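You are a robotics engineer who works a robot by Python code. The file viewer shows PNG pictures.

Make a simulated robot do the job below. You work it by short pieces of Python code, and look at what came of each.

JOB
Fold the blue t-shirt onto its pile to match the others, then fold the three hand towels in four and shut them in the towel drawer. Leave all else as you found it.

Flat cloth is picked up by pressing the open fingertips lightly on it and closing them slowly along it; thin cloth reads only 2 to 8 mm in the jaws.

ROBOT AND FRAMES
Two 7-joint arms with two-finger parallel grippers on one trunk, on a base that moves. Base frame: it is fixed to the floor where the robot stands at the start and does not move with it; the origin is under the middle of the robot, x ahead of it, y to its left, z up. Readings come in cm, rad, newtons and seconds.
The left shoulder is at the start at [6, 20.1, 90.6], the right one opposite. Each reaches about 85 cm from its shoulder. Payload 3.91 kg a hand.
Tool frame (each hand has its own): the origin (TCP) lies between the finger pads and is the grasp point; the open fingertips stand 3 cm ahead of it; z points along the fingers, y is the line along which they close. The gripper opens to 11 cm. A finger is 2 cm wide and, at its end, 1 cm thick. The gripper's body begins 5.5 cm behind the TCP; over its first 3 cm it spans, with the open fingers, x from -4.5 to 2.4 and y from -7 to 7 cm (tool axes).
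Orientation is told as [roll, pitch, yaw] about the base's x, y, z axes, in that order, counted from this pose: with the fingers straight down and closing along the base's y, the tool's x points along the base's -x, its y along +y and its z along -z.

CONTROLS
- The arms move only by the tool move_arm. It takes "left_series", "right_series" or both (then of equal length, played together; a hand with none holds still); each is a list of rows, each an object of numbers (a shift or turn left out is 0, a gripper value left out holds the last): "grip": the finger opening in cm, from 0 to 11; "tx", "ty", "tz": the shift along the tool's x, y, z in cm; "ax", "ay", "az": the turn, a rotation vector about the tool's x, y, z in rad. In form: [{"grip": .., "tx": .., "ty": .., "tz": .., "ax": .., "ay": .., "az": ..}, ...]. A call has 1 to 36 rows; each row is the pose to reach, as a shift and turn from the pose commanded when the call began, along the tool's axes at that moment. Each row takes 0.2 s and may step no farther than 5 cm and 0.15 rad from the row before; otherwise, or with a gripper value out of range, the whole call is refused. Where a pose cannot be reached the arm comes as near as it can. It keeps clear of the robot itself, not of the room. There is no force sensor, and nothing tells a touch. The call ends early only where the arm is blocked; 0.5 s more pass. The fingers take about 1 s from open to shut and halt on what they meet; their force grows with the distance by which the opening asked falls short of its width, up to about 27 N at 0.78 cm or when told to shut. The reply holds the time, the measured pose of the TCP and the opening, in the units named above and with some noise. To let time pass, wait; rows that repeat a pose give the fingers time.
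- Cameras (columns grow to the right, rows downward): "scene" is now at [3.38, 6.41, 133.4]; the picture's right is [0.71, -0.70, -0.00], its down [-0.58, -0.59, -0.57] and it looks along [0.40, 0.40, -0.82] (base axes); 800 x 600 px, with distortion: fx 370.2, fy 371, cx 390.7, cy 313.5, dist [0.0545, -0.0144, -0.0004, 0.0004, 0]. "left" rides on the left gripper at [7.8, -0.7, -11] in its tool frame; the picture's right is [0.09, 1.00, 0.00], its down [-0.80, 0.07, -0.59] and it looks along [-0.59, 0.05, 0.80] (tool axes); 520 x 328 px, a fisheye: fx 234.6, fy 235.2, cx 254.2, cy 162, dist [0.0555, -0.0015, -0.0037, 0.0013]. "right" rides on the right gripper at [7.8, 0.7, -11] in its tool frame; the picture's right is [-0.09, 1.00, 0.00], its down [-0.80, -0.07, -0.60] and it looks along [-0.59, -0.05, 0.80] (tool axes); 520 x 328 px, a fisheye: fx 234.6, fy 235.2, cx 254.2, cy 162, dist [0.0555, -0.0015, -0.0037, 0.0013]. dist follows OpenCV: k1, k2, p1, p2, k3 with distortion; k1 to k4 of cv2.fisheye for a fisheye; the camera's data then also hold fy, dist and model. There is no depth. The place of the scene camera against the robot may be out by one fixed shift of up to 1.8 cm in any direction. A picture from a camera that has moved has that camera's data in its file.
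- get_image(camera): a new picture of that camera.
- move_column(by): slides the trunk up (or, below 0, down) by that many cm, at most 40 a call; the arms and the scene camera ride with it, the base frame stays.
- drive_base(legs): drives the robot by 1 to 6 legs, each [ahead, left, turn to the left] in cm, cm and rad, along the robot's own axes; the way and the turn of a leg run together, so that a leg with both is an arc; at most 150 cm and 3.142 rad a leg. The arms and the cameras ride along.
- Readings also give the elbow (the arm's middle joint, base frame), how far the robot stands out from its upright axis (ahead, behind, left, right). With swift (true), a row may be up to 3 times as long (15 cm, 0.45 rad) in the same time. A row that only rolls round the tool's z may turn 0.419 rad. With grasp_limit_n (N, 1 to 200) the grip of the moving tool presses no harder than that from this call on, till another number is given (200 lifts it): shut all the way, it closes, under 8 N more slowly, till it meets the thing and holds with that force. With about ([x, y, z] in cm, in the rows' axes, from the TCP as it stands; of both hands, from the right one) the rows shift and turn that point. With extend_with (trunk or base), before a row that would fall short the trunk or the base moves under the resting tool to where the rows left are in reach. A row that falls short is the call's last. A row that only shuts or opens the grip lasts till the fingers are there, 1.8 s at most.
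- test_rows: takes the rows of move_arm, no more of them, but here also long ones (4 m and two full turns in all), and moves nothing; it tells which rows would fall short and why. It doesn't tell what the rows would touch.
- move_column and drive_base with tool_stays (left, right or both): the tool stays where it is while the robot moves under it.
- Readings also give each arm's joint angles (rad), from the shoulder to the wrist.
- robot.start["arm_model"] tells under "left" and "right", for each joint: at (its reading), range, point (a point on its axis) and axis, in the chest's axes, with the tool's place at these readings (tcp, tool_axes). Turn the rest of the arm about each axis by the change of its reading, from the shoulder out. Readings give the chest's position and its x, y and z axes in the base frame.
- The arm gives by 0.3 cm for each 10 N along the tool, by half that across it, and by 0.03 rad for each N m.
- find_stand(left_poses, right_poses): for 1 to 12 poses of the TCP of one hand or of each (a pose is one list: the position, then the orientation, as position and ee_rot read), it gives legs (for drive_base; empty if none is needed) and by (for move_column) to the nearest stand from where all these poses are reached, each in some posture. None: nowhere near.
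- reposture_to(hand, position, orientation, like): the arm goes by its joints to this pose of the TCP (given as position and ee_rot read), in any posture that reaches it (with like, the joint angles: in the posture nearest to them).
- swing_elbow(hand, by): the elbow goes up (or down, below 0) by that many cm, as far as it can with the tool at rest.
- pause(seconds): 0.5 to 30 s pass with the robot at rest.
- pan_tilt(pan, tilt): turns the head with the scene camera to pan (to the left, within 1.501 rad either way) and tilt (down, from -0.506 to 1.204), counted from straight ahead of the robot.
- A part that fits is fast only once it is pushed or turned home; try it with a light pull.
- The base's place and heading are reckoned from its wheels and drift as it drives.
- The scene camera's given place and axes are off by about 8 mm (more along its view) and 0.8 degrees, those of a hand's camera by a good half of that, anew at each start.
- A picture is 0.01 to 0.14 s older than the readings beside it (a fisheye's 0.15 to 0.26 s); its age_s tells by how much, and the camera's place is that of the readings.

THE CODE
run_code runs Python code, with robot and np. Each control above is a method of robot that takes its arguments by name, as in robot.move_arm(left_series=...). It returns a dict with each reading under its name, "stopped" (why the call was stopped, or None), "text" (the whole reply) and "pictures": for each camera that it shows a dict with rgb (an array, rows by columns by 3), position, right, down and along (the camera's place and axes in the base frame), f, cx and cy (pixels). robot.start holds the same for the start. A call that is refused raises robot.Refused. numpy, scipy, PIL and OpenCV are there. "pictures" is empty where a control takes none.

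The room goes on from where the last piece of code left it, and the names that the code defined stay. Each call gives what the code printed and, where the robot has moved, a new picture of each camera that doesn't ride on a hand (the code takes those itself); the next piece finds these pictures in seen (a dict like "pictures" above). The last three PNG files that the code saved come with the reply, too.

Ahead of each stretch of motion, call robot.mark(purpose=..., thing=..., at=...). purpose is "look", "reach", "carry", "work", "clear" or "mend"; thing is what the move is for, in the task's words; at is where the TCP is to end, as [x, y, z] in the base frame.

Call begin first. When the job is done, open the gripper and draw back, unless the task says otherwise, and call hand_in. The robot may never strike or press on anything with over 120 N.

Request:
begin()

```text
The code runs in /workdir/runs/start0.
time: 0.0
left_position: [35.47, 52.26, 86.28]
left_ee_rot: [0.0, 0.0, 0.001]
left_finger_gap: 11.0
left_joint angles: [0.672, 0.229, -0.03, 1.555, -0.284, 1.143, -0.609]
left_elbow: [12.1, 36.11, 119.75]
right_position: [37.7, 2.69, 90.09]
right_ee_rot: [-0.002, 0.003, -0.001]
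right_finger_gap: 10.99
right_joint angles: [-0.539, 0.534, 0.26, 1.669, -0.401, 1.237, 0.969]
right_elbow: [20.49, -21.71, 120.86]
trunk travel left (down, up): [-35.0, 24.0]
robot x, y, heading: [-0.03, -0.49, 0.004]
stands out: [42.8, 28.7, 59.3, 29.6]
chest position: [0.06, 0.1, 90.61]
chest axes: [[1.0, 0.0, -0.0015], [0.0, 1.0, -0.0012], [0.0015, 0.0012, 1.0]]
head pan, tilt: [0.791, 0.965]
at 0 s; pictures: scene
```

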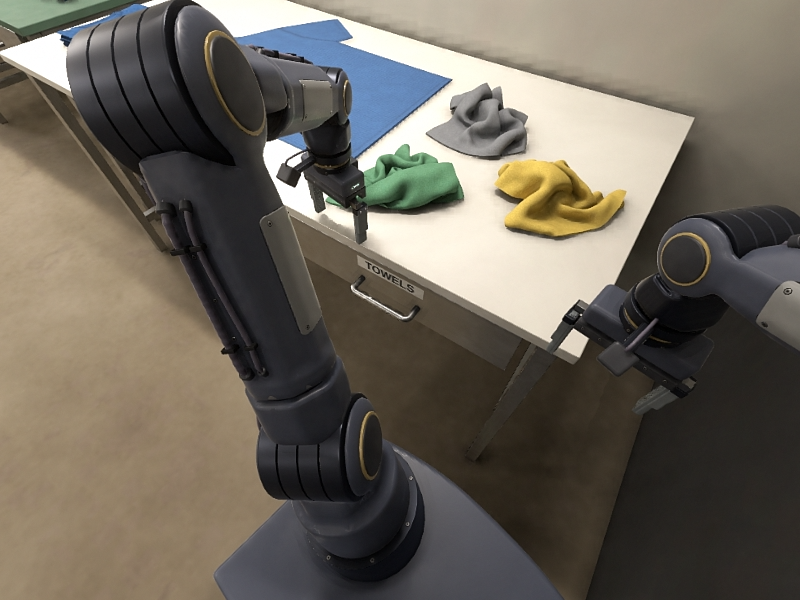

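```python
import json
from PIL import Image
s=robot.start
for k,v in s.items():
    if k not in('pictures','text'): print(k, v)
for c,p in s['pictures'].items():
    print(c,{k:v for k,v in p.items() if k!='rgb'})
for c in ['left','right']:
    r=robot.get_image(camera=c)
    p=r['pictures'][c]
    print(c,{k:v for k,v in p.items() if k!='rgb'})
    Image.fromarray(p['rgb']).resize((1040,656)).save(f'{c}.png')
```

```text
stopped None
time 0.0
left_position [35.47, 52.26, 86.28]
left_ee_rot [0.0, 0.0, 0.001]
left_finger_gap 11.0
left_joint angles [0.672, 0.229, -0.03, 1.555, -0.284, 1.143, -0.609]
left_elbow [12.1, 36.11, 119.75]
right_position [37.7, 2.69, 90.09]
right_ee_rot [-0.002, 0.003, -0.001]
right_finger_gap 10.99
right_joint angles [-0.539, 0.534, 0.26, 1.669, -0.401, 1.237, 0.969]
right_elbow [20.49, -21.71, 120.86]
trunk travel left (down, up) [-35.0, 24.0]
robot x, y, heading [-0.03, -0.49, 0.004]
stands out [42.8, 28.7, 59.3, 29.6]
chest position [0.06, 0.1, 90.61]
chest axes [[1.0, 0.0, -0.0015], [0.0, 1.0, -0.0012], [0.0015, 0.0012, 1.0]]
head pan, tilt [0.791, 0.965]
arm_model {'left': {'at': [0.6716, 0.22811, -0.02932, 1.55509, -0.28501, 1.14302, -0.60877], 'range': [[-2.25147, 2.25147], [-1.46608, 2.05949], [-2.56563, 2.56563], [0.03491, 2.6529], [-2.86234, 2.86234], [-2.00713, 2.00713], [-3.00197, 3.00197]], 'point': [[5.89, 14.54, -15.07], [5.87, 20.04, 0.05], [7.65, 24.75, 8.85], [11.81, 35.76, 29.38], [19.27, 40.96, 25.26], [35.12, 52.01, 16.51], [35.14, 52.03, 9.51]], 'axis': [[-0.0014, 0.3418, 0.9398], [-0.6219, 0.7357, -0.2685], [-0.1757, -0.4652, -0.8676], [-0.644, 0.7209, -0.2561], [-0.7473, -0.521, 0.4125], [-0.5719, 0.8203, 0.0001], [-0.0021, -0.0016, 1.0]], 'slides': [False, False, False, False, False, False, False], 'tcp': [35.16, 52.05,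 -3.99], 'tool_axes': [[-1.0, -0.0001, -0.0021], [-0.0001, 1.0, 0.0016], [0.0021, 0.0016, -1.0]]}, 'right': {'at': [-0.53983, 0.53477, 0.2604, 1.66819, -0.40073, 1.23796, 0.96848], 'range': [[-2.25147, 2.25147], [-1.46608, 2.05949], [-2.56563, 2.56563], [0.03491, 2.6529], [-2.86234, 2.86234], [-2.00713, 2.00713], [-3.00197, 3.00197]], 'point': [[5.89, -14.71, -15.1], [5.87, -20.24, 0.01], [10.29, -20.75, 9.12], [20.6, -21.94, 30.38], [25.95, -14.16, 27.14], [37.32, 2.38, 20.25], [37.34, 2.39, 13.25]], 'axis': [[0.0014, 0.344, -0.939], [-0.5144, 0.8055, 0.2943], [0.4359, -0.05, 0.8986], [-0.6873, 0.6262, 0.3682], [0.536, 0.7792, -0.3248], [-0.8241, 0.5665, -0.0009], [0.0019, 0.0012, -1.0]], 'slides': [False, False, False, False, False, False, False], 'tcp': [37.36, 2.4, -0.25], 'tool_axes': [[-1.0, 0.0, -0.0019], [0.0, 1.0, 0.0012], [0.0019, 0.0012, -1.0]]}}
scene {'position': array([  3.38,   6.41, 133.4 ]), 'right': array([ 7.111e-01, -7.031e-01, -2.000e-04]), 'down': array([-0.579 , -0.5854, -0.5674]), 'along': array([ 0.3988,  0.4036, -0.8234]), 'f': 370.2, 'cx': 390.7, 'cy': 313.5, 'fy': 371.0, 'dist': array([ 0.0545, -0.0144, -0.0004,  0.0004,  0.    ]), 'model': 'radial', 'age_s': 0.04}
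right {'position': array([ 29.8 ,   3.37, 101.16]), 'right': array([ 0.0867,  0.9962, -0.0015]), 'down': array([ 0.8014, -0.0688,  0.5942]), 'along': array([ 0.5918, -0.0526, -0.8043]), 'f': 234.6, 'cx': 254.2, 'cy': 162.0, 'fy': 235.2, 'dist': array([ 0.0555, -0.0015, -0.0037,  0.0013]), 'model': 'fisheye', 'age_s': 0.237}
left {'position': array([27.51, 51.67, 97.19]), 'right': array([-0.0881,  0.9961, -0.0017]), 'down': array([0.8023, 0.0719, 0.5926]), 'along': array([ 0.5904,  0.0508, -0.8055]), 'f': 234.6, 'cx': 254.2, 'cy': 162.0, 'fy': 235.2, 'dist': array([ 0.0555, -0.0015, -0.0037,  0.0013]), 'model': 'fisheye', 'age_s': 0.216}
left {'position': array([27.51, 51.67, 97.19]), 'right': array([-0.0881,  0.9961, -0.0017]), 'down': array([0.8023, 0.0719, 0.5926]), 'along': array([ 0.5904,  0.0508, -0.8055]), 'f': 234.6, 'cx': 254.2, 'cy': 162.0, 'fy': 235.2, 'dist': array([ 0.0555, -0.0015, -0.0037,  0.0013]), 'model': 'fisheye', 'age_s': 0.216}
right {'position': array([ 29.8 ,   3.37, 101.16]), 'right': array([ 0.0867,  0.9962, -0.0015]), 'down': array([ 0.8014, -0.0688,  0.5942]), 'along': array([ 0.5918, -0.0526, -0.8043]), 'f': 234.6, 'cx': 254.2, 'cy': 162.0, 'fy': 235.2, 'dist': array([ 0.0555, -0.0015, -0.0037,  0.0013]), 'model': 'fisheye', 'age_s': 0.237}
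at 0 s; pictures: left.png, right.png
```

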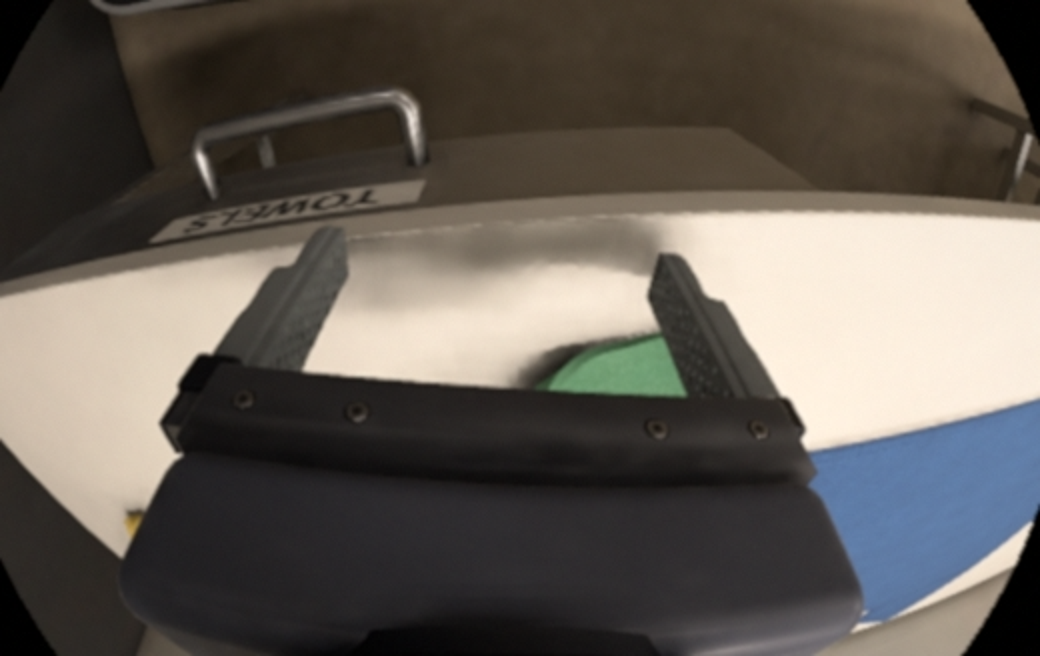

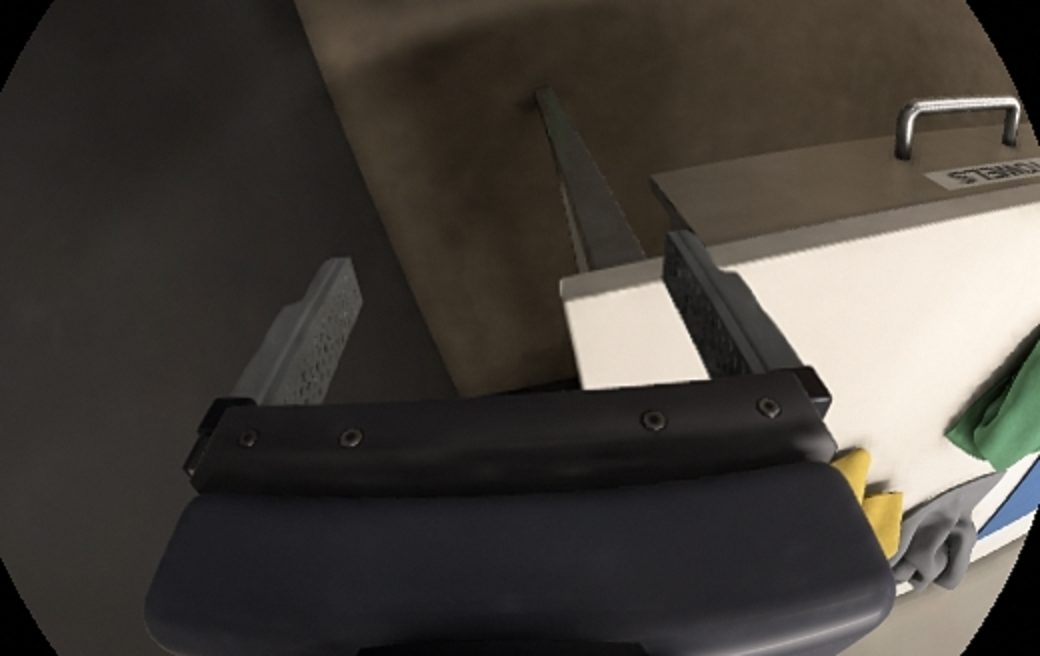

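```python
import cv2
from scipy.spatial.transform import Rotation as Rot
def K_of(p): return np.array([[p['f'],0,p['cx']],[0,p['fy'],p['cy']],[0,0,1.]])
def Rc(p): return np.array([p['right'],p['down'],p['along']],float)
def rays(p,uv):
    uv=np.array(uv,float).reshape(-1,1,2)
    if p['model']=='fisheye': n=cv2.fisheye.undistortPoints(uv,K_of(p),np.array(p['dist'],float))
    else: n=cv2.undistortPointsIter(uv,K_of(p),np.array(p['dist'],float),None,None,(3,50,1e-8))
    n=n.reshape(-1,2); d=np.c_[n,np.ones(len(n))]@Rc(p)
    return d/np.linalg.norm(d,axis=1,keepdims=True)
def onz(p,uv,z):
    d=rays(p,uv); o=np.array(p['position'],float)
    return o+d*((z-o[2])/d[:,2])[:,None]
def proj(p,P):
    P=np.array(P,float).reshape(-1,3)
    c=(P-np.array(p['position']))@Rc(p).T
    if p['model']=='fisheye':
        th=np.arctan2(np.hypot(c[:,0],c[:,1]),c[:,2]);k=p['dist']
        td=th*(1+k[0]*th**2+k[1]*th**4+k[2]*th**6+k[3]*th**8)
        r=np.hypot(c[:,0],c[:,1])+1e-12
        return np.c_[p['f']*td*c[:,0]/r+p['cx'],p['fy']*td*c[:,1]/r+p['cy']]
    x=c[:,0]/c[:,2];y=c[:,1]/c[:,2];k1,k2,p1,p2,k3=p['dist'];r2=x*x+y*y
    g=1+k1*r2+k2*r2**2+k3*r2**3
    xd=x*g+2*p1*x*y+p2*(r2+2*x*x);yd=y*g+p1*(r2+2*y*y)+2*p2*x*y
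    out=np.c_[p['f']*xd+p['cx'],p['fy']*yd+p['cy']]
    out[(c[:,2]<=0)|(r2>3.2)]=-1e4
    return out
def tri(obs):
    A=np.zeros((3,3));b=np.zeros(3);L=[]
    for p,uv in obs:
        d=rays(p,uv)[0];o=np.array(p['position'],float);M=np.eye(3)-np.outer(d,d);A+=M;b+=M@o;L.append((M,o))
    X=np.linalg.solve(A,b)
    return X.round(2),[round(float(np.linalg.norm(M@(X-o))),2) for M,o in L]
def crop(p,x0,y0,x1,y1,s,name):
    im=Image.fromarray(p['rgb']).crop((x0,y0,x1,y1)).resize((int((x1-x0)*s),int((y1-y0)*s)),Image.BICUBIC); im.save(name)
S0=robot.start['pictures']['scene'];L0=robot.start['pictures']['left'];R0=robot.start['pictures']['right']
print('corner',tri([(S0,(577,358)),(R0,(281.5,150))]))
print('handle R foot',tri([(S0,(416,309)),(R0,(452,78)),(L0,(106,97))]))
print('handle L foot',tri([(S0,(363,279)),(R0,(505,72)),(L0,(209,81))]))
print('label corner',tri([(S0,(423,291)),(R0,(468,94)),(L0,(75,120))]))
crop(S0,320,220,620,400,3.5,'a.png')
crop(S0,0,0,400,200,2.6,'b.png')
```

```text
corner (array([45.23,  5.35, 78.53]), [0.24, 0.24])
handle R foot (array([38.05, 33.61, 71.3 ]), [0.38, 0.39, 0.23])
handle L foot (array([35.78, 47.34, 71.15]), [0.32, 0.31, 0.2])
label corner (array([38.65, 32.61, 76.86]), [0.79, 0.68, 0.4])
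at 0 s; pictures: a.png, b.png
```

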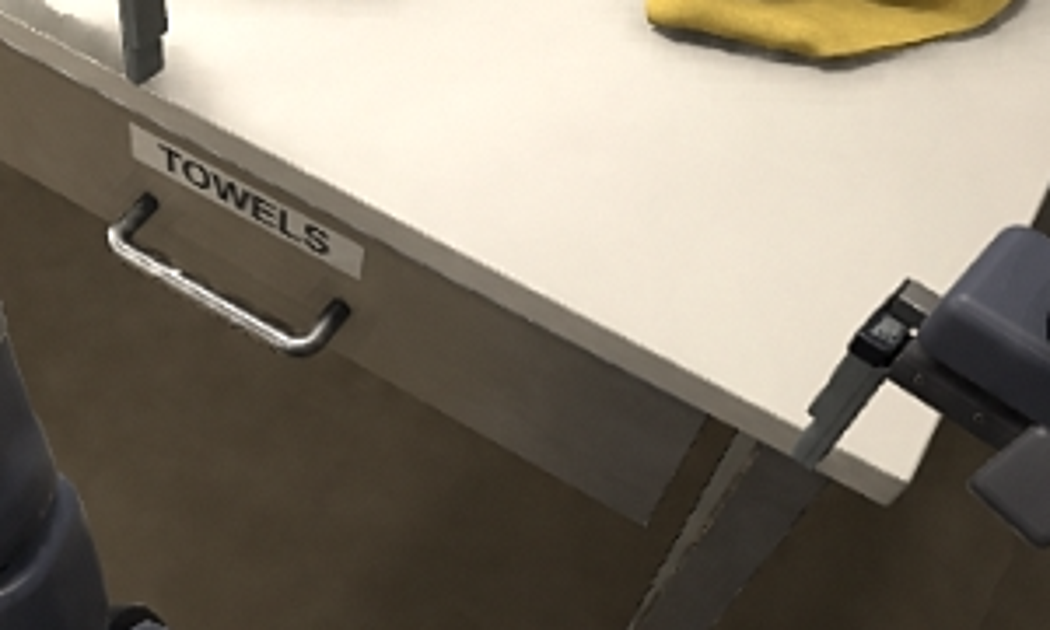

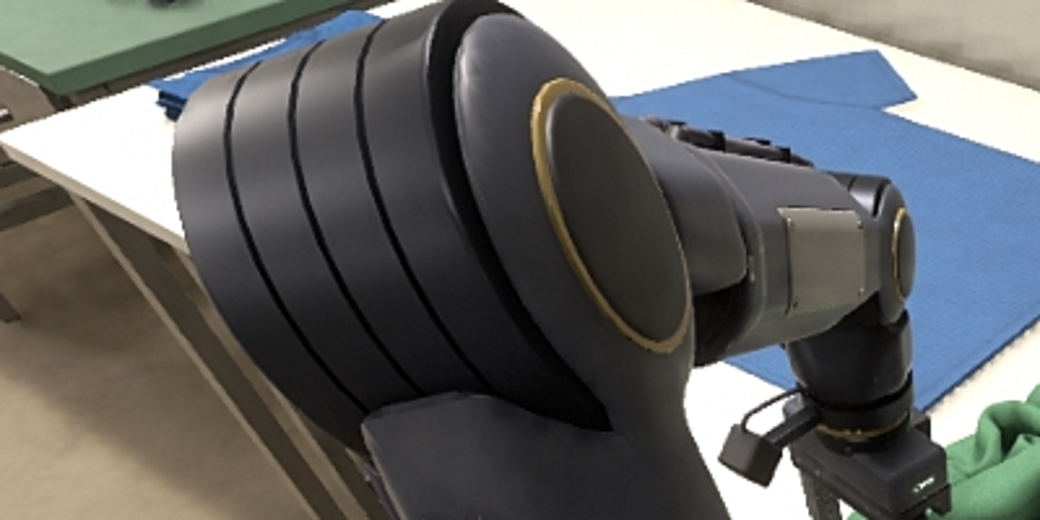

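```python
for z in (78,79,80):
    print(z)
    print(onz(S0,[(579.4,357.7),(694,117),(0,53),(322,224),(452,79),(338,19),(353,38),(340,41),(58,32),(145,5)],z).round(1))
    print('L edge',onz(L0,[(0,148),(75,129),(250,110.5),(400,106),(510,109)],z).round(1))
    print('R edge',onz(R0,[(281.5,150),(400,122),(510,103),(290,192)],z).round(1))
```

```text
78
[[ 46.2   5.2  78. ]
 [133.5  21.7  78. ]
 [ 12.1 194.2  78. ]
 [ 36.1  60.7  78. ]
 [105.8  82.9  78. ]
 [110.7 143.3  78. ]
 [103.7 126.9  78. ]
 [ 98.8 128.2  78. ]
 [ 31.2 199.1  78. ]
 [ 64.3 203.7  78. ]]
L edge [[42.4 15.6 78. ]
 [38.9 33.  78. ]
 [36.  52.  78. ]
 [33.6 66.3 78. ]
 [30.4 84.4 78. ]]
R edge [[45.4  5.2 78. ]
 [42.3 20.  78. ]
 [39.2 41.1 78. ]
 [52.3  6.3 78. ]]
79
[[ 45.4   5.3  79. ]
 [131.2  21.4  79. ]
 [ 12.  190.8  79. ]
 [ 35.6  59.8  79. ]
 [103.9  81.6  79. ]
 [108.8 140.8  79. ]
 [101.9 124.7  79. ]
 [ 97.1 126.   79. ]
 [ 30.7 195.6  79. ]
 [ 63.2 200.2  79. ]]
L edge [[41.6 17.5 79. ]
 [38.3 34.  79. ]
 [35.5 52.  79. ]
 [33.3 65.6 79. ]
 [30.2 82.7 79. ]]
R edge [[44.7  5.2 79. ]
 [41.8 19.3 79. ]
 [38.8 39.5 79. ]
 [51.4  6.2 79. ]]
80
[[ 44.7   5.3  80. ]
 [128.8  21.1  80. ]
 [ 11.8 187.4  80. ]
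 [ 35.   58.8  80. ]
 [102.1  80.2  80. ]
 [106.8 138.3  80. ]
 [100.1 122.5  80. ]
 [ 95.4 123.8  80. ]
 [ 30.2 192.2  80. ]
 [ 62.1 196.6  80. ]]
L edge [[40.8 19.4 80. ]
 [37.7 34.9 80. ]
 [35.1 52.  80. ]
 [33.  64.8 80. ]
 [30.1 81.  80. ]]
R edge [[44.   5.1 80. ]
 [41.3 18.6 80. ]
 [38.4 37.8 80. ]
 [50.4  6.1 80. ]]
at 0 s; pictures: none, as the robot has not moved
```

```python
from PIL import ImageDraw
TH=0.18; O=np.array([45.2,5.3]); ZT=79.0
def T2B(u,v,z=None):
    c,s=np.cos(TH),np.sin(TH)
    x=O[0]+c*u-s*v; y=O[1]+s*u+c*v
    return np.stack([x,y,np.zeros_like(x)+(ZT if z is None else z)],-1)
def B2T(P):
    P=np.array(P,float); c,s=np.cos(TH),np.sin(TH)
    dx=P[...,0]-O[0];dy=P[...,1]-O[1]
    return np.stack([c*dx+s*dy,-s*dx+c*dy,P[...,2]],-1)
def top(p,u0,u1,v0,v1,sc,name=None,z=None,grid=10,pts=None):
    W=int((v1-v0)*sc);H=int((u1-u0)*sc)
    vv,uu=np.meshgrid(v1-(np.arange(W)+.5)/sc,u1-(np.arange(H)+.5)/sc)
    q=proj(p,T2B(uu.ravel(),vv.ravel(),z)).astype(np.float32)
    img=cv2.remap(p['rgb'],q[:,0].reshape(H,W),q[:,1].reshape(H,W),cv2.INTER_CUBIC)
    if name:
        im=Image.fromarray(img);d=ImageDraw.Draw(im,'RGBA')
        if grid:
            for u in range(int(np.ceil(u0/grid))*grid,int(u1)+1,grid):
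                y=(u1-u)*sc;d.line([(0,y),(W,y)],fill=(255,0,0,60));d.text((2,y-11),f'u{u}',fill=(255,0,0,255))
            for v in range(int(np.ceil(v0/grid))*grid,int(v1)+1,grid):
                x=(v1-v)*sc;d.line([(x,0),(x,H)],fill=(255,0,0,60));d.text((x+2,2),f'v{v}',fill=(255,0,0,255))
        for q in (pts or []):
            x=(v1-q[1])*sc;y=(u1-q[0])*sc;d.ellipse([x-3,y-3,x+3,y+3],outline=(255,0,255,255))
        im.save(name)
    return img
top(S0,-15,100,-15,215,5,'a.png')
print(B2T(onz(S0,[(590,598),(640,418),(472,458),(165,250)],0)).round(1))
print(B2T(onz(S0,[(215,575),(290,503),(400,450),(470,497),(560,595)],30)).round(1))
print(B2T(np.array([0,0,0.])))
```

```text
[[-12.8 -39.7   0. ]
 [ 48.4 -38.1   0. ]
 [  1.2   4.2   0. ]
 [  2.  172.6   0. ]]
[[-63.3  41.   30. ]
 [-43.6  37.3  30. ]
 [-17.6  21.9  30. ]
 [-16.8   1.3  30. ]
 [-22.4 -23.4  30. ]]
[-45.41859165   2.87776515   0.        ]
at 0 s; pictures: a.png
```

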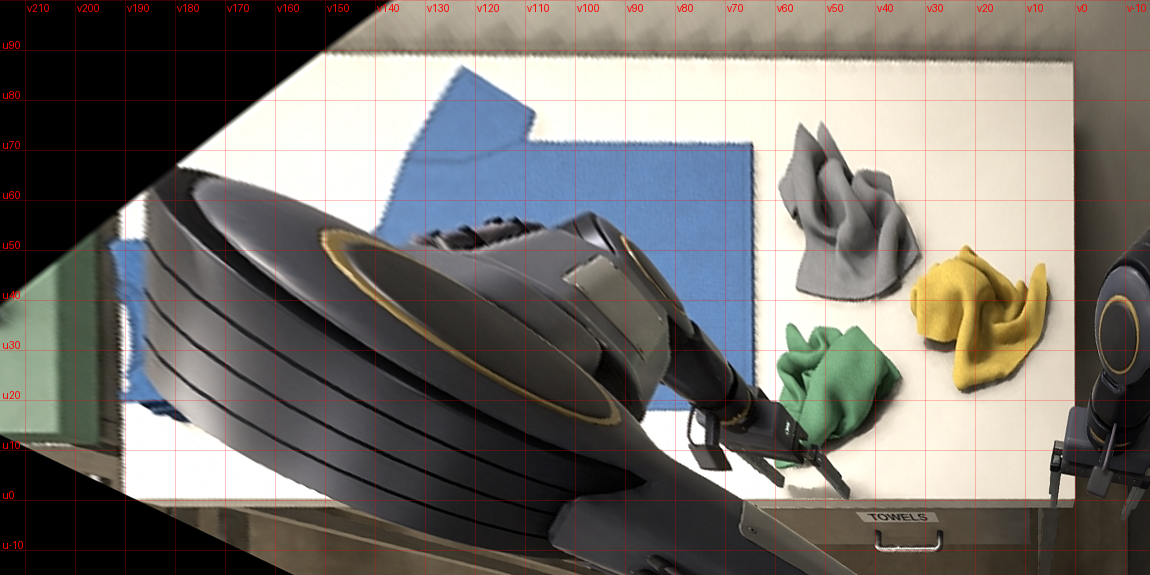

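```python
R0m=np.diag([-1.,1,-1])
def rpy2R(r): return Rot.from_euler('xyz',r).as_matrix()@R0m
def R2rpy(R): return Rot.from_matrix(R@R0m.T).as_euler('xyz')
last={k:v for k,v in robot.start.items()}
def upd(r,show=True):
    global last
    last={k:v for k,v in r.items() if k!='pictures'}
    if show:
        print('t',r['time'],'stopped',r['stopped'],'base',r['robot x, y, heading'],'chest z',r['chest position'][2])
        for h in('left','right'):
            print(' ',h,'T',B2T(r[h+'_position']).round(1),'rot',np.round(r[h+'_ee_rot'],2),'gap',r[h+'_finger_gap'],'q',np.round(r[h+'_joint angles'],2))
    return r
def leg_to(u,v,head=0.0):
    x,y,h=last['robot x, y, heading']
    tgt=T2B(np.array(u,float),np.array(v,float))[:2]; dth=TH+head-h
    d=tgt-np.array([x,y]); a=h+dth/2
    c,s=np.cos(a),np.sin(a); k=1 if abs(dth)<1e-6 else (dth/2)/np.sin(dth/2)
    return [float(k*(c*d[0]+s*d[1])),float(k*(-s*d[0]+c*d[1])),float(dth)]
robot.mark(purpose='look',thing='the blue t-shirt and its pile',at=[float(x) for x in T2B(np.array(0.),np.array(125.),108)])
r=upd(robot.move_column(by=20))
print(r['stands out'])
leg=leg_to(-39,118);print(leg)
r=upd(robot.drive_base(legs=[leg]))
r=upd(robot.pan_tilt(pan=0.1,tilt=0.9))
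print(r['text'])
```

```text
t 3.0 stopped None base [-0.03, -0.49, 0.004] chest z 110.48
  left T [ -1.2  48.1 106.3] rot [-0.  0.  0.] gap 11.0 q [ 0.67  0.23 -0.04  1.55 -0.28  1.14 -0.61]
  right T [ -7.9  -1.4 110.2] rot [-0.  0. -0.] gap 10.99 q [-0.54  0.54  0.26  1.67 -0.4   1.24  0.97]
[42.9, 28.7, 59.3, 29.5]
[-3.6537557901165867, 115.87554695969206, 0.176]
t 9.0 stopped None base [-14.92, 114.82, 0.162] chest z 110.53
  left T [ -3.2 170.2 106.3] rot [-0.    0.    0.16] gap 11.0 q [ 0.67  0.23 -0.03  1.56 -0.28  1.14 -0.61]
  right T [ -1.8 120.6 110.1] rot [-0.    0.    0.16] gap 10.99 q [-0.54  0.53  0.26  1.67 -0.4   1.24  0.97]
t 10.5 stopped None base [-14.91, 114.8, 0.162] chest z 110.53
  left T [ -3.3 170.2 106.2] rot [-0.    0.    0.16] gap 11.0 q [ 0.67  0.23 -0.03  1.56 -0.28  1.14 -0.61]
  right T [ -1.9 120.6 110.2] rot [-0.    0.    0.16] gap 10.99 q [-0.54  0.54  0.26  1.67 -0.4   1.24  0.97]
time: 10.5
left_position: [11.52, 172.19, 106.22]
left_ee_rot: [-0.004, 0.002, 0.162]
left_finger_gap: 11.0
left_joint angles: [0.668, 0.229, -0.033, 1.555, -0.283, 1.145, -0.611]
left_elbow: [-8.9, 152.14, 139.86]
right_position: [21.71, 123.63, 110.18]
right_ee_rot: [-0.002, 0.003, 0.162]
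right_finger_gap: 10.99
right_joint angles: [-0.539, 0.536, 0.262, 1.667, -0.401, 1.241, 0.969]
right_elbow: [9.23, 96.78, 141.27]
trunk travel left (down, up): [-55.0, 4.0]
robot x, y, heading: [-14.91, 114.8, 0.162]
stands out: [42.9, 28.7, 59.3, 29.5]
chest position: [-14.7, 114.93, 110.53]
chest axes: [[0.9868, 0.162, -0.0015], [-0.162, 0.9868, -0.0011], [0.0013, 0.0014, 1.0]]
head pan, tilt: [0.101, 0.902]
at 10 s; pictures: scene
```

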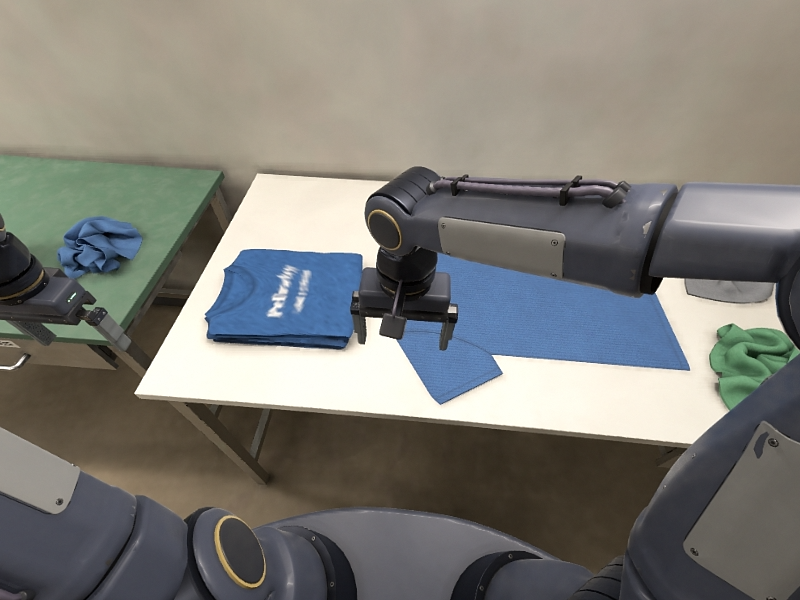

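```python
from scipy.spatial.transform import Slerp
CMD={}
def sync(h=None):
    for k in ([h] if h else ['left','right']):
        CMD[k]=(np.array(last[k+'_position'],float),rpy2R(last[k+'_ee_rot']))
sync()
def Rt(yaw=0.,tilt=0.,tdir=0.):
    """down pose turned by yaw (table axes), then fingers leaned by tilt toward table direction tdir (0=+u, pi/2=+v)"""
    a=TH+tdir
    ax=np.array([np.sin(a),-np.cos(a),0.])
    return Rot.from_rotvec(ax*tilt).as_matrix()@Rot.from_euler('z',TH+yaw).as_matrix()@R0m
def P(u,v,z): return T2B(np.array(float(u)),np.array(float(v)),float(z))
def row_of(h,p,R,g=None):
    p0,Rq=CMD[h]
    t=Rq.T@(np.array(p)-p0); a=Rot.from_matrix(Rq.T@R).as_rotvec()
    d=dict(tx=float(t[0]),ty=float(t[1]),tz=float(t[2]),ax=float(a[0]),ay=float(a[1]),az=float(a[2]))
    if g is not None: d['grip']=float(g)
    return d
def ang(A,B): return float(np.linalg.norm(Rot.from_matrix(A.T@B).as_rotvec()))
def path(ways,step=4.0,astep=0.13):
    """ways: {hand:[(p,R,grip),...]} equal length; straight pieces, both hands in step"""
    hs=list(ways);out={h:[] for h in hs};cur={h:CMD[h] for h in hs}
    for i in range(len(ways[hs[0]])):
        n=1
        st=step[i] if isinstance(step,(list,tuple)) else step
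        for h in hs:
            p,R,g=ways[h][i]
            if p is None:p=cur[h][0]
            if R is None:R=cur[h][1]
            n=max(n,int(np.ceil(np.linalg.norm(p-cur[h][0])/st-1e-6)),int(np.ceil(ang(cur[h][1],R)/astep-1e-6)))
        for h in hs:
            p,R,g=ways[h][i]
            if p is None:p=cur[h][0]
            if R is None:R=cur[h][1]
            sl=Slerp([0,1],Rot.from_matrix([cur[h][1],R]))
            for k in range(1,n+1):
                out[h].append((cur[h][0]+(p-cur[h][0])*k/n,sl(k/n).as_matrix(),g))
            cur[h]=(np.array(p),R)
    return out
def play(poses,show=True,**kw):
    hs=list(poses);N=len(poses[hs[0]]);i=0
    nch=int(np.ceil(N/36));sz=int(np.ceil(N/nch))
    while i<N:
        j=min(N,i+sz)
        args={h+'_series':[row_of(h,*q) for q in poses[h][i:j]] for h in hs}
        r=robot.move_arm(**args,**kw); upd(r,False)
        bad=r['stopped'] is not None
        for h in hs:
            CMD[h]=(np.array(poses[h][j-1][0]),poses[h][j-1][1])
            e=np.linalg.norm(np.array(r[h+'_position'])-CMD[h][0])
            if e>1.5: print('OFF',h,round(e,2)); bad=True
        if bad:
            print(r['text']); sync(); upd(r); raise RuntimeError('move fell short')
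        i=j
    upd(r,show); return r
def go(ways,step=4.0,astep=0.13,show=True,**kw): return play(path(ways,step,astep),show,**kw)
def test(ways):
    args={h+'_series':[row_of(h,p if p is not None else CMD[h][0],R if R is not None else CMD[h][1]) for p,R,g in w] for h,w in ways.items()}
    r=robot.test_rows(**args); return r['text']
def mark(purpose,thing,p): robot.mark(purpose=purpose,thing=thing,at=[round(float(x),1) for x in p])
def snap(c='scene'): return robot.get_image(camera=c)['pictures'][c]
S1=seen['scene']
crop(S1,180,220,420,380,4.5,'a.png')
top(S1,-15,100,40,215,6,'b.png')
w={'right':[(P(5,68,106),Rt(),None)]}
print(test(w))
```

```text
every row is in reach
at 10 s; pictures: scene, a.png, b.png
```

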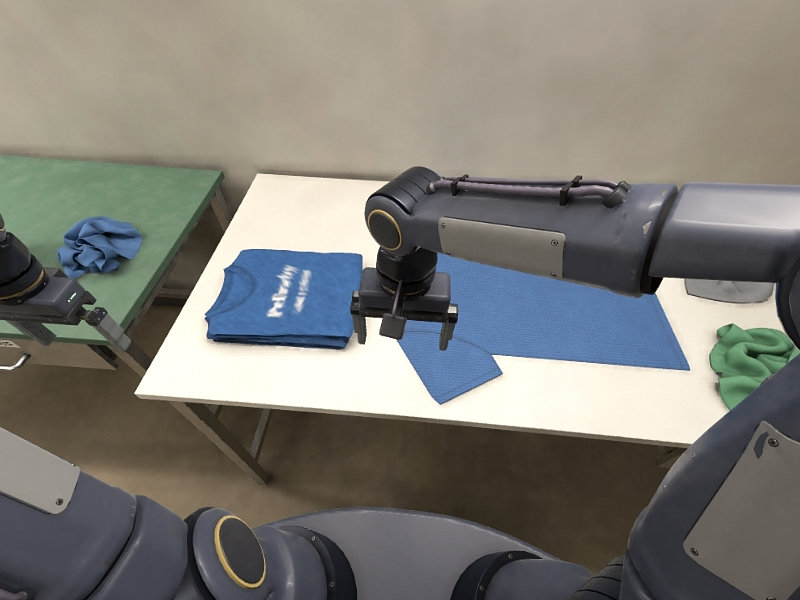

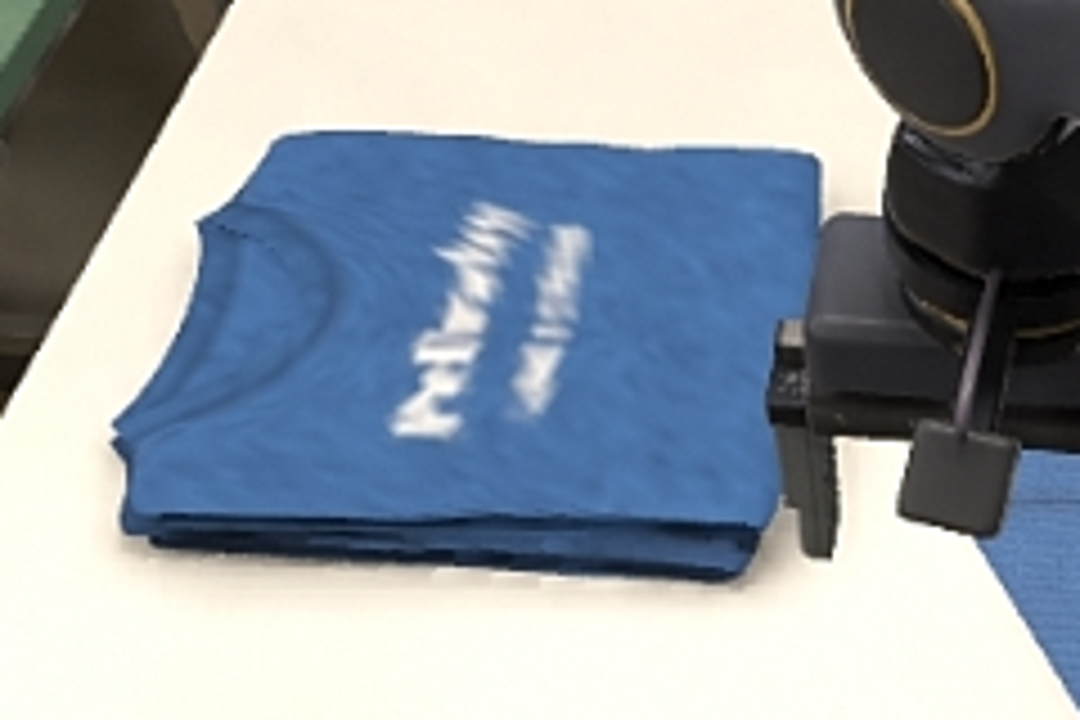

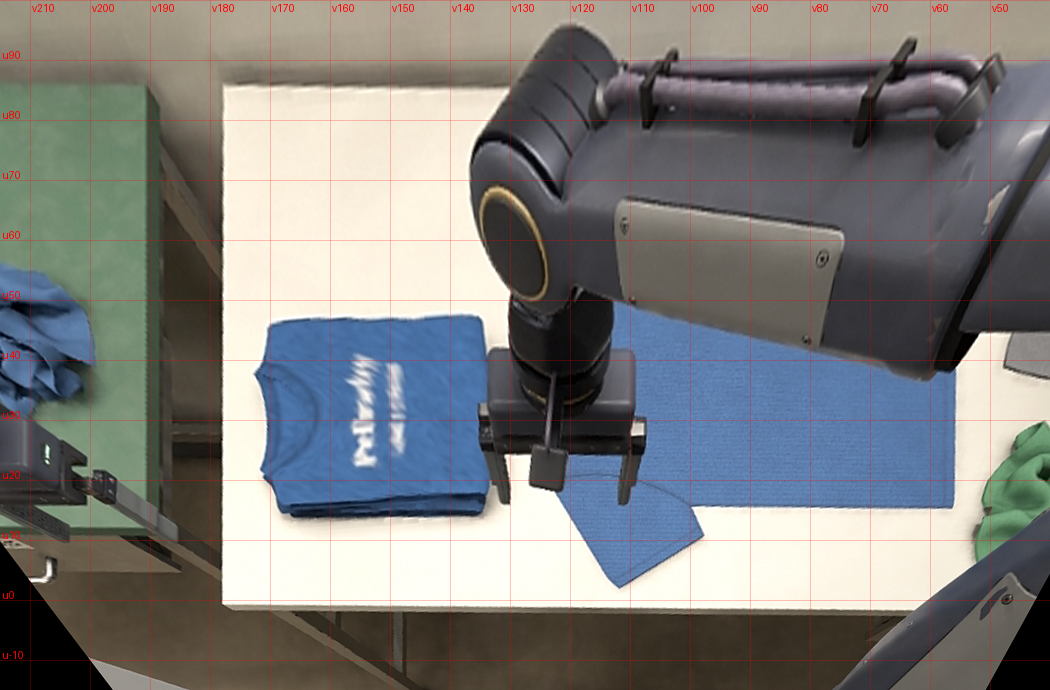

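```python
def torobot(Pw,base):
    x,y,h=base;c,s=np.cos(h),np.sin(h);d=Pw[:,:2]-[x,y]
    return np.c_[c*d[:,0]+s*d[:,1],-s*d[:,0]+c*d[:,1]].round(1).tolist()
b0=robot.start['robot x, y, heading'];b1=last['robot x, y, heading']
print(S1['position'])
o0=[(215,575),(250,538),(290,503),(398,448),(435,470),(470,497),(520,545),(560,595)]
o1=[(255,528),(300,515),(350,508),(400,510),(450,518),(500,533),(550,555)]
for z in (25,35,45,65):
    print(z,'S0',torobot(onz(S0,o0,z),b0))
    print('   S1 base',torobot(onz(S1,o1,z),b1))
    print('   S1 trunk',torobot(onz(S1,o1,z+20),b1))
def bright(p,box,s,name,g=0.55):
    a=(255*(p['rgb']/255.)**g).astype(np.uint8);crop({'rgb':a},*box,s,name)
bright(S0,(200,380,600,600),2.6,'a.png');bright(S1,(100,380,700,600),1.8,'b.png')
```

```text
[ -8.72 117.02 153.95]
25 S0 [[-25.6, 36.2], [-15.9, 36.7], [-4.6, 36.0], [25.0, 25.7], [28.1, 14.5], [29.7, 3.8], [30.1, -11.2], [28.5, -22.8]]
   S1 base [[21.9, 43.6], [26.5, 31.1], [29.8, 16.2], [30.8, 0.6], [30.3, -14.7], [28.0, -29.5], [24.2, -43.2]]
   S1 trunk [[19.5, 37.0], [23.4, 26.5], [26.2, 13.8], [27.0, 0.7], [26.6, -12.3], [24.7, -24.8], [21.5, -36.4]]
35 S0 [[-22.9, 33.5], [-14.1, 34.0], [-3.8, 33.3], [23.0, 23.9], [25.8, 13.8], [27.3, 4.1], [27.6, -9.5], [26.2, -20.0]]
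   S1 base [[20.7, 40.3], [24.9, 28.8], [28.0, 15.0], [28.9, 0.7], [28.4, -13.5], [26.4, -27.1], [22.8, -39.8]]
   S1 trunk [[18.3, 33.7], [21.8, 24.1], [24.4, 12.7], [25.2, 0.8], [24.7, -11.0], [23.0, -22.4], [20.1, -32.9]]
45 S0 [[-20.2, 30.8], [-12.4, 31.2], [-3.1, 30.6], [21.1, 22.2], [23.6, 13.1], [24.8, 4.4], [25.2, -7.8], [23.8, -17.3]]
   S1 base [[19.5, 37.0], [23.4, 26.5], [26.2, 13.8], [27.0, 0.7], [26.6, -12.3], [24.7, -24.8], [21.5, -36.4]]
   S1 trunk [[17.1, 30.4], [20.3, 21.8], [22.6, 11.5], [23.3, 0.8], [22.9, -9.8], [21.3, -20.0], [18.7, -29.5]]
65 S0 [[-14.9, 25.4], [-8.8, 25.7], [-1.6, 25.3], [17.1, 18.7], [19.0, 11.7], [20.0, 4.9], [20.2, -4.5], [19.2, -11.8]]
   S1 base [[17.1, 30.4], [20.3, 21.8], [22.6, 11.5], [23.3, 0.8], [22.9, -9.8], [21.3, -20.0], [18.7, -29.5]]
   S1 trunk [[14.7, 23.9], [17.2, 17.2], [18.9, 9.2], [19.5, 0.9], [19.2, -7.3], [18.0, -15.2], [16.0, -22.6]]
at 10 s; pictures: a.png, b.png
```

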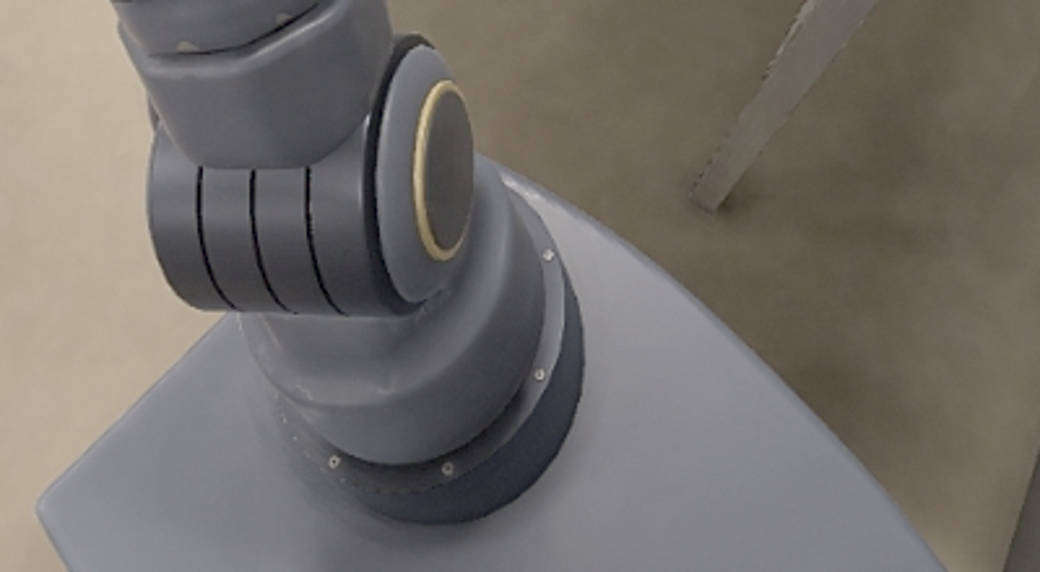

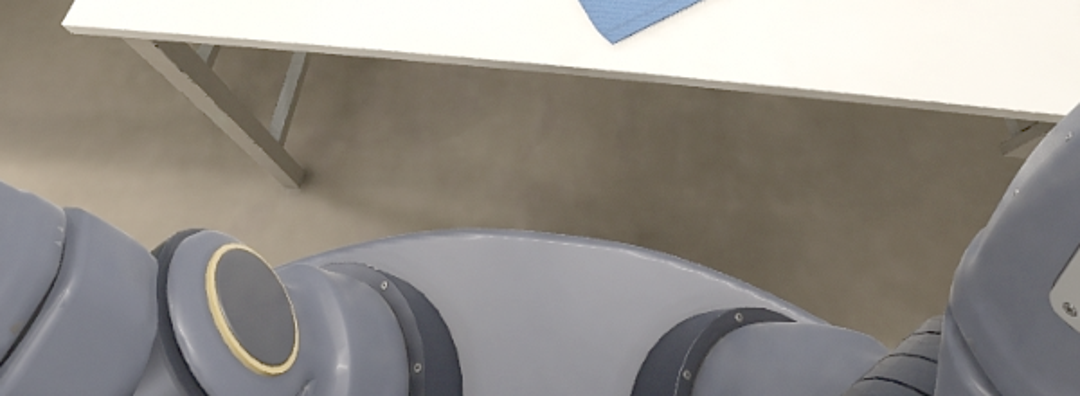

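```python
mark('reach','the blue t-shirt, near hem corner',P(14,57,100))
leg=leg_to(-33,88,head=-0.008);print(leg)
r=upd(robot.drive_base(legs=[leg]));sync()
w={'right':[(P(14,56,100),Rt(np.pi/2),6.0)]}
print(test(w))
go(w,step=4.5,astep=0.14)
r=upd(robot.pan_tilt(pan=0.0,tilt=0.95),False)
S2=snap();RC=snap('right');LC=snap('left')
top(S2,-15,100,20,190,6,'b.png')
crop(RC,0,0,520,328,2,'a.png')
```

```text
[6.93097216475126, -30.404948152426584, 0.009999999999999981]
t 12.9 stopped None base [-3.09, 86.72, 0.169] chest z 110.62
  left T [  3.1 140.3 106.3] rot [-0.    0.    0.17] gap 11.0 q [ 0.67  0.23 -0.03  1.55 -0.28  1.14 -0.61]
  right T [  4.7  90.7 110.2] rot [-0.    0.    0.17] gap 10.99 q [-0.54  0.54  0.26  1.67 -0.4   1.24  0.97]
every row is in reach
t 16.3 stopped None base [-3.09, 86.73, 0.169] chest z 110.55
  left T [  3.  140.2 106.4] rot [-0.    0.    0.17] gap 11.0 q [ 0.67  0.23 -0.04  1.56 -0.28  1.14 -0.61]
  right T [ 13.9  55.9 100. ] rot [0.   0.   1.75] gap 5.97 q [ 0.42  0.49  0.31  1.66 -0.58  1.04 -1.42]
at 17 s; pictures: scene, b.png, a.png
```

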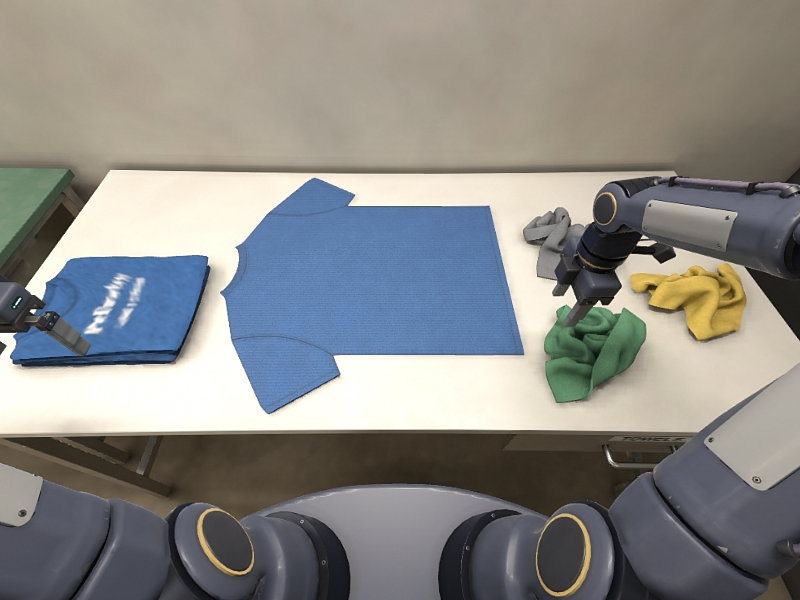

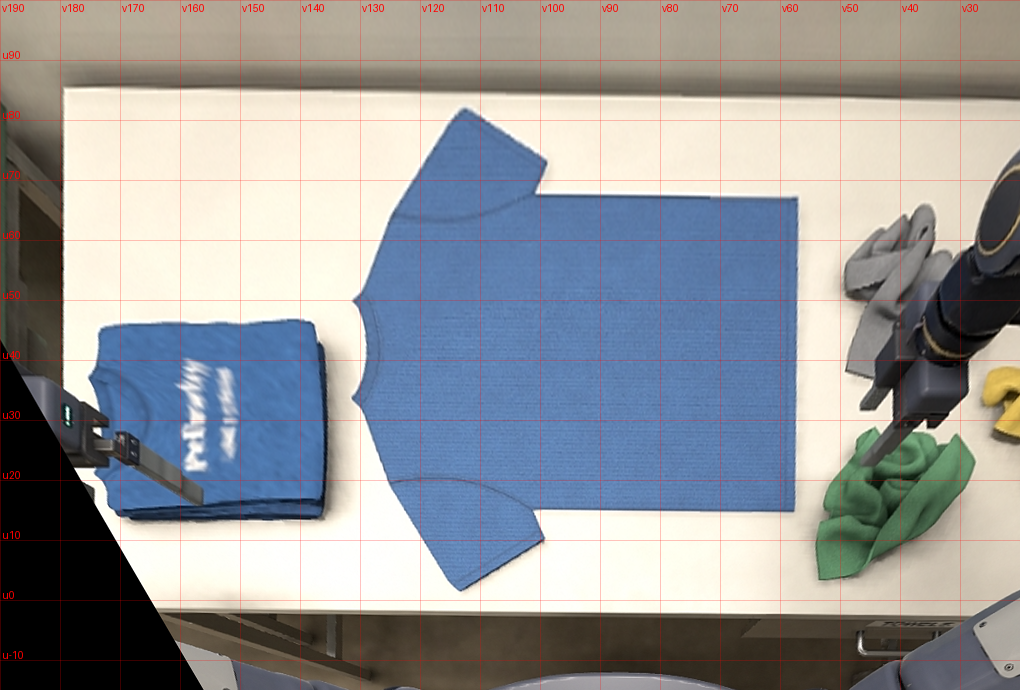

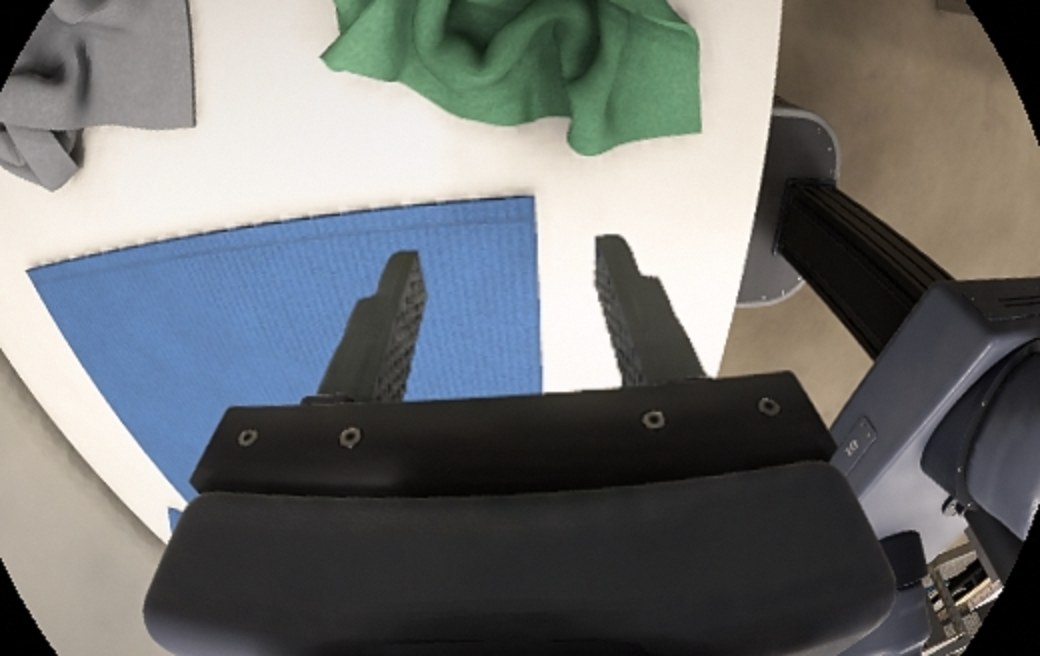

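```python
print(B2T(tri([(S2,(523.5,354)),(RC,(266,98))])[0]),tri([(S2,(523.5,354)),(RC,(266,98))])[1])
print(B2T(tri([(S2,(489.5,206)),(RC,(13,135))])[0]),tri([(S2,(489.5,206)),(RC,(13,135))])[1])
print(B2T(tri([(S2,(537,276)),(RC,(97,63))])[0]),tri([(S2,(537,276)),(RC,(97,63))])[1])
print(B2T(tri([(S2,(557,402)),(RC,(350,66))])[0]),tri([(S2,(557,402)),(RC,(350,66))])[1])
for z in (78,79,80):
    print(z,B2T(onz(RC,[(266,98),(13,135),(271,195),(390,10),(383,70),(361,185)],z)).round(1).tolist())
    print('  ',B2T(onz(S2,[(523.5,354),(489.5,206),(400,430),(690,432),(10,433)],z)).round(1).tolist())
bright(RC,(330,0,520,328),3.2,'a.png')
crop(S2,0,230,240,390,4.5,'b.png')
```

```text
[12.70773701 59.10993757 82.64      ] [0.08, 0.08]
[62.40021674 58.38174929 82.22      ] [0.23, 0.23]
[34.81856631 50.91911174 82.49      ] [0.25, 0.25]
[ 1.85686328 55.16889213 82.92      ] [0.07, 0.07]
78 [[12.5, 60.8, 78.0], [69.1, 59.9, 78.0], [12.8, 80.8, 78.0], [-5.8, 48.0, 78.0], [-5.6, 57.0, 78.0], [-5.7, 80.2, 78.0]]
   [[15.4, 57.2, 78.0], [68.0, 56.5, 78.0], [-2.0, 86.2, 78.0], [-2.4, 28.6, 78.0], [-1.0, 163.2, 78.0]]
79 [[12.6, 60.5, 79.0], [67.4, 59.5, 79.0], [12.8, 79.8, 79.0], [-5.3, 48.0, 79.0], [-5.0, 56.7, 79.0], [-5.1, 79.2, 79.0]]
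   [[14.8, 57.7, 79.0], [66.8, 56.9, 79.0], [-2.3, 86.2, 79.0], [-2.7, 29.4, 79.0], [-1.3, 162.2, 79.0]]
80 [[12.6, 60.1, 80.0], [65.7, 59.2, 80.0], [12.8, 78.8, 80.0], [-4.7, 48.0, 80.0], [-4.5, 56.5, 80.0], [-4.5, 78.2, 80.0]]
   [[14.3, 58.1, 80.0], [65.5, 57.3, 80.0], [-2.6, 86.3, 80.0], [-3.0, 30.1, 80.0], [-1.7, 161.2, 80.0]]
at 17 s; pictures: a.png, b.png
```

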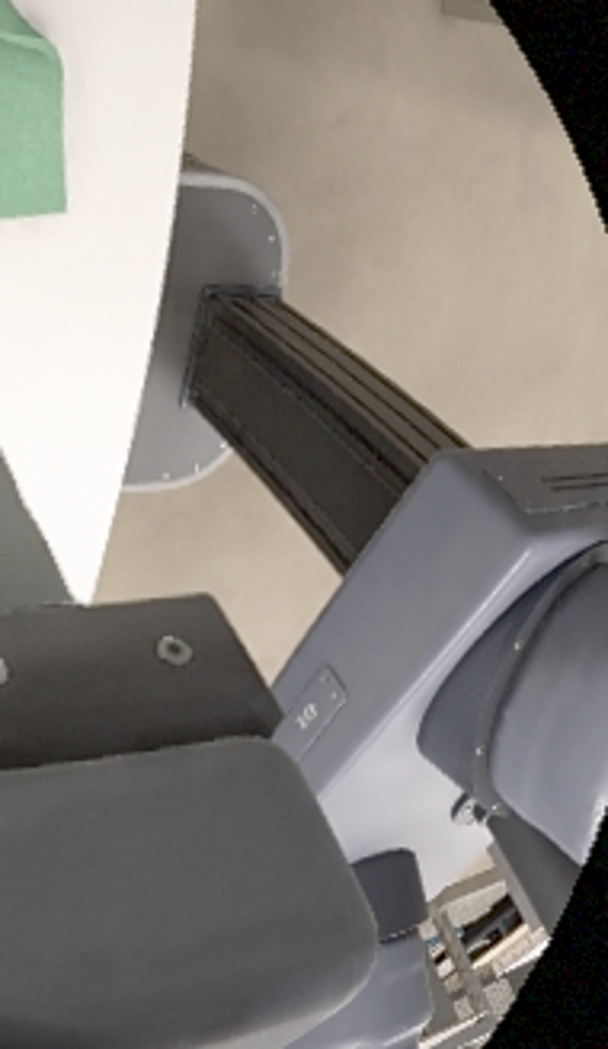

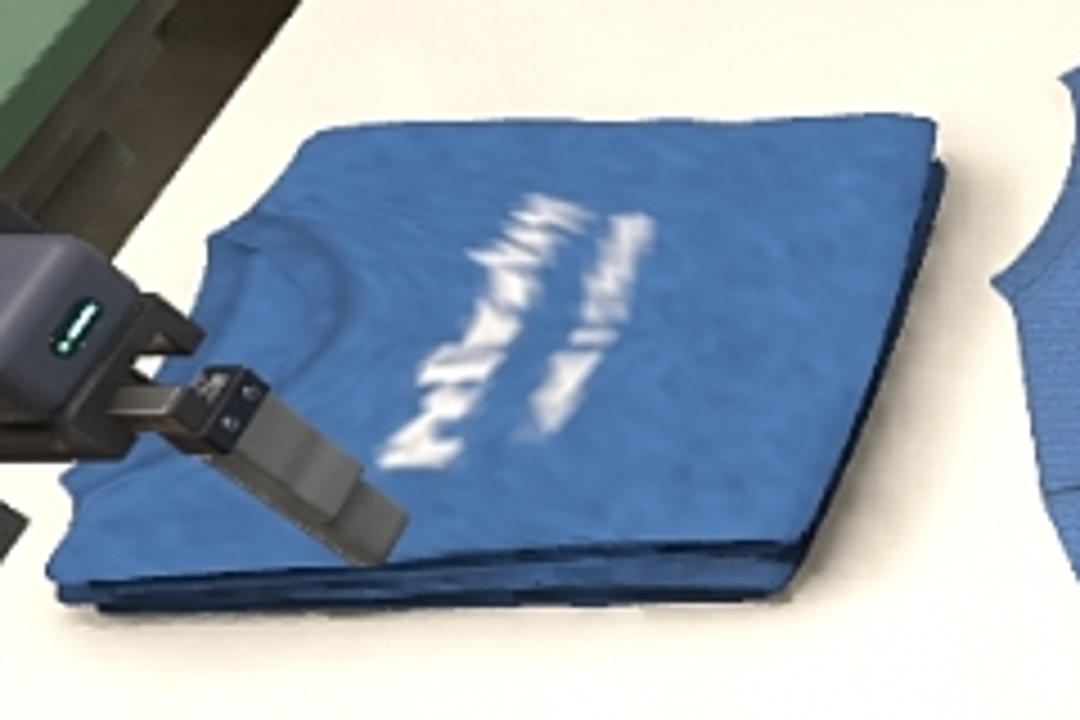

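```python
def tipbox(pos,rpy,gap):
    R=rpy2R(rpy);out=[]
    for s in(-1,1):
        out.append([np.array(pos)+R@np.array([x,s*(gap/2+y),3.0]) for x,y in((-1,0),(1,0),(1,1),(-1,1))])
    return np.array(out)
def overlay(p,boxes,half=30,sc=8):
    tiles=[]
    for b in boxes:
        q=proj(p,b);c=q.mean(0);x0,y0=int(c[0]-half),int(c[1]-half)
        im=Image.fromarray((255*(p['rgb']/255.)**0.7).astype(np.uint8)).crop((x0,y0,x0+2*half,y0+2*half)).resize((2*half*sc,2*half*sc),Image.BICUBIC)
        d=ImageDraw.Draw(im);pp=[((a-x0+.5)*sc,(b_-y0+.5)*sc) for a,b_ in q]
        d.line(pp+[pp[0]],fill=(255,0,0));d.text((3,3),f'{x0},{y0}',fill=(255,255,0))
        for i,a in enumerate(pp): d.text(a,str(i),fill=(0,255,255))
        tiles.append(np.array(im))
    return tiles
st=robot.start
B={'S0L':tipbox(st['left_position'],st['left_ee_rot'],11),'S0R':tipbox(st['right_position'],st['right_ee_rot'],11),
   'S1R':tipbox([21.71,123.63,110.18],[-0.002,0.003,0.162],11),
   'S2R':tipbox(last['right_position'],last['right_ee_rot'],last['right_finger_gap']),'S2L':tipbox(last['left_position'],last['left_ee_rot'],11)}
st2=dict(last)
t=overlay(S0,list(B['S0L'])+list(B['S0R']),20,7)+overlay(S1,B['S1R'],20,7)+overlay(S2,list(B['S2R'])+[B['S2L'][0]],20,7)
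t+=[t[0]*0]*3
Image.fromarray(np.vstack([np.hstack(t[i:i+4]) for i in (0,4,8)])).save('a.png')
t=overlay(L0,B['S0L'],25,7)+overlay(R0,B['S0R'],25,7)+overlay(RC,B['S2R'],25,7)
Image.fromarray(np.vstack([np.hstack(t[i:i+3]) for i in (0,3)])).save('b.png')
```

```text
at 17 s; pictures: a.png, b.png
```

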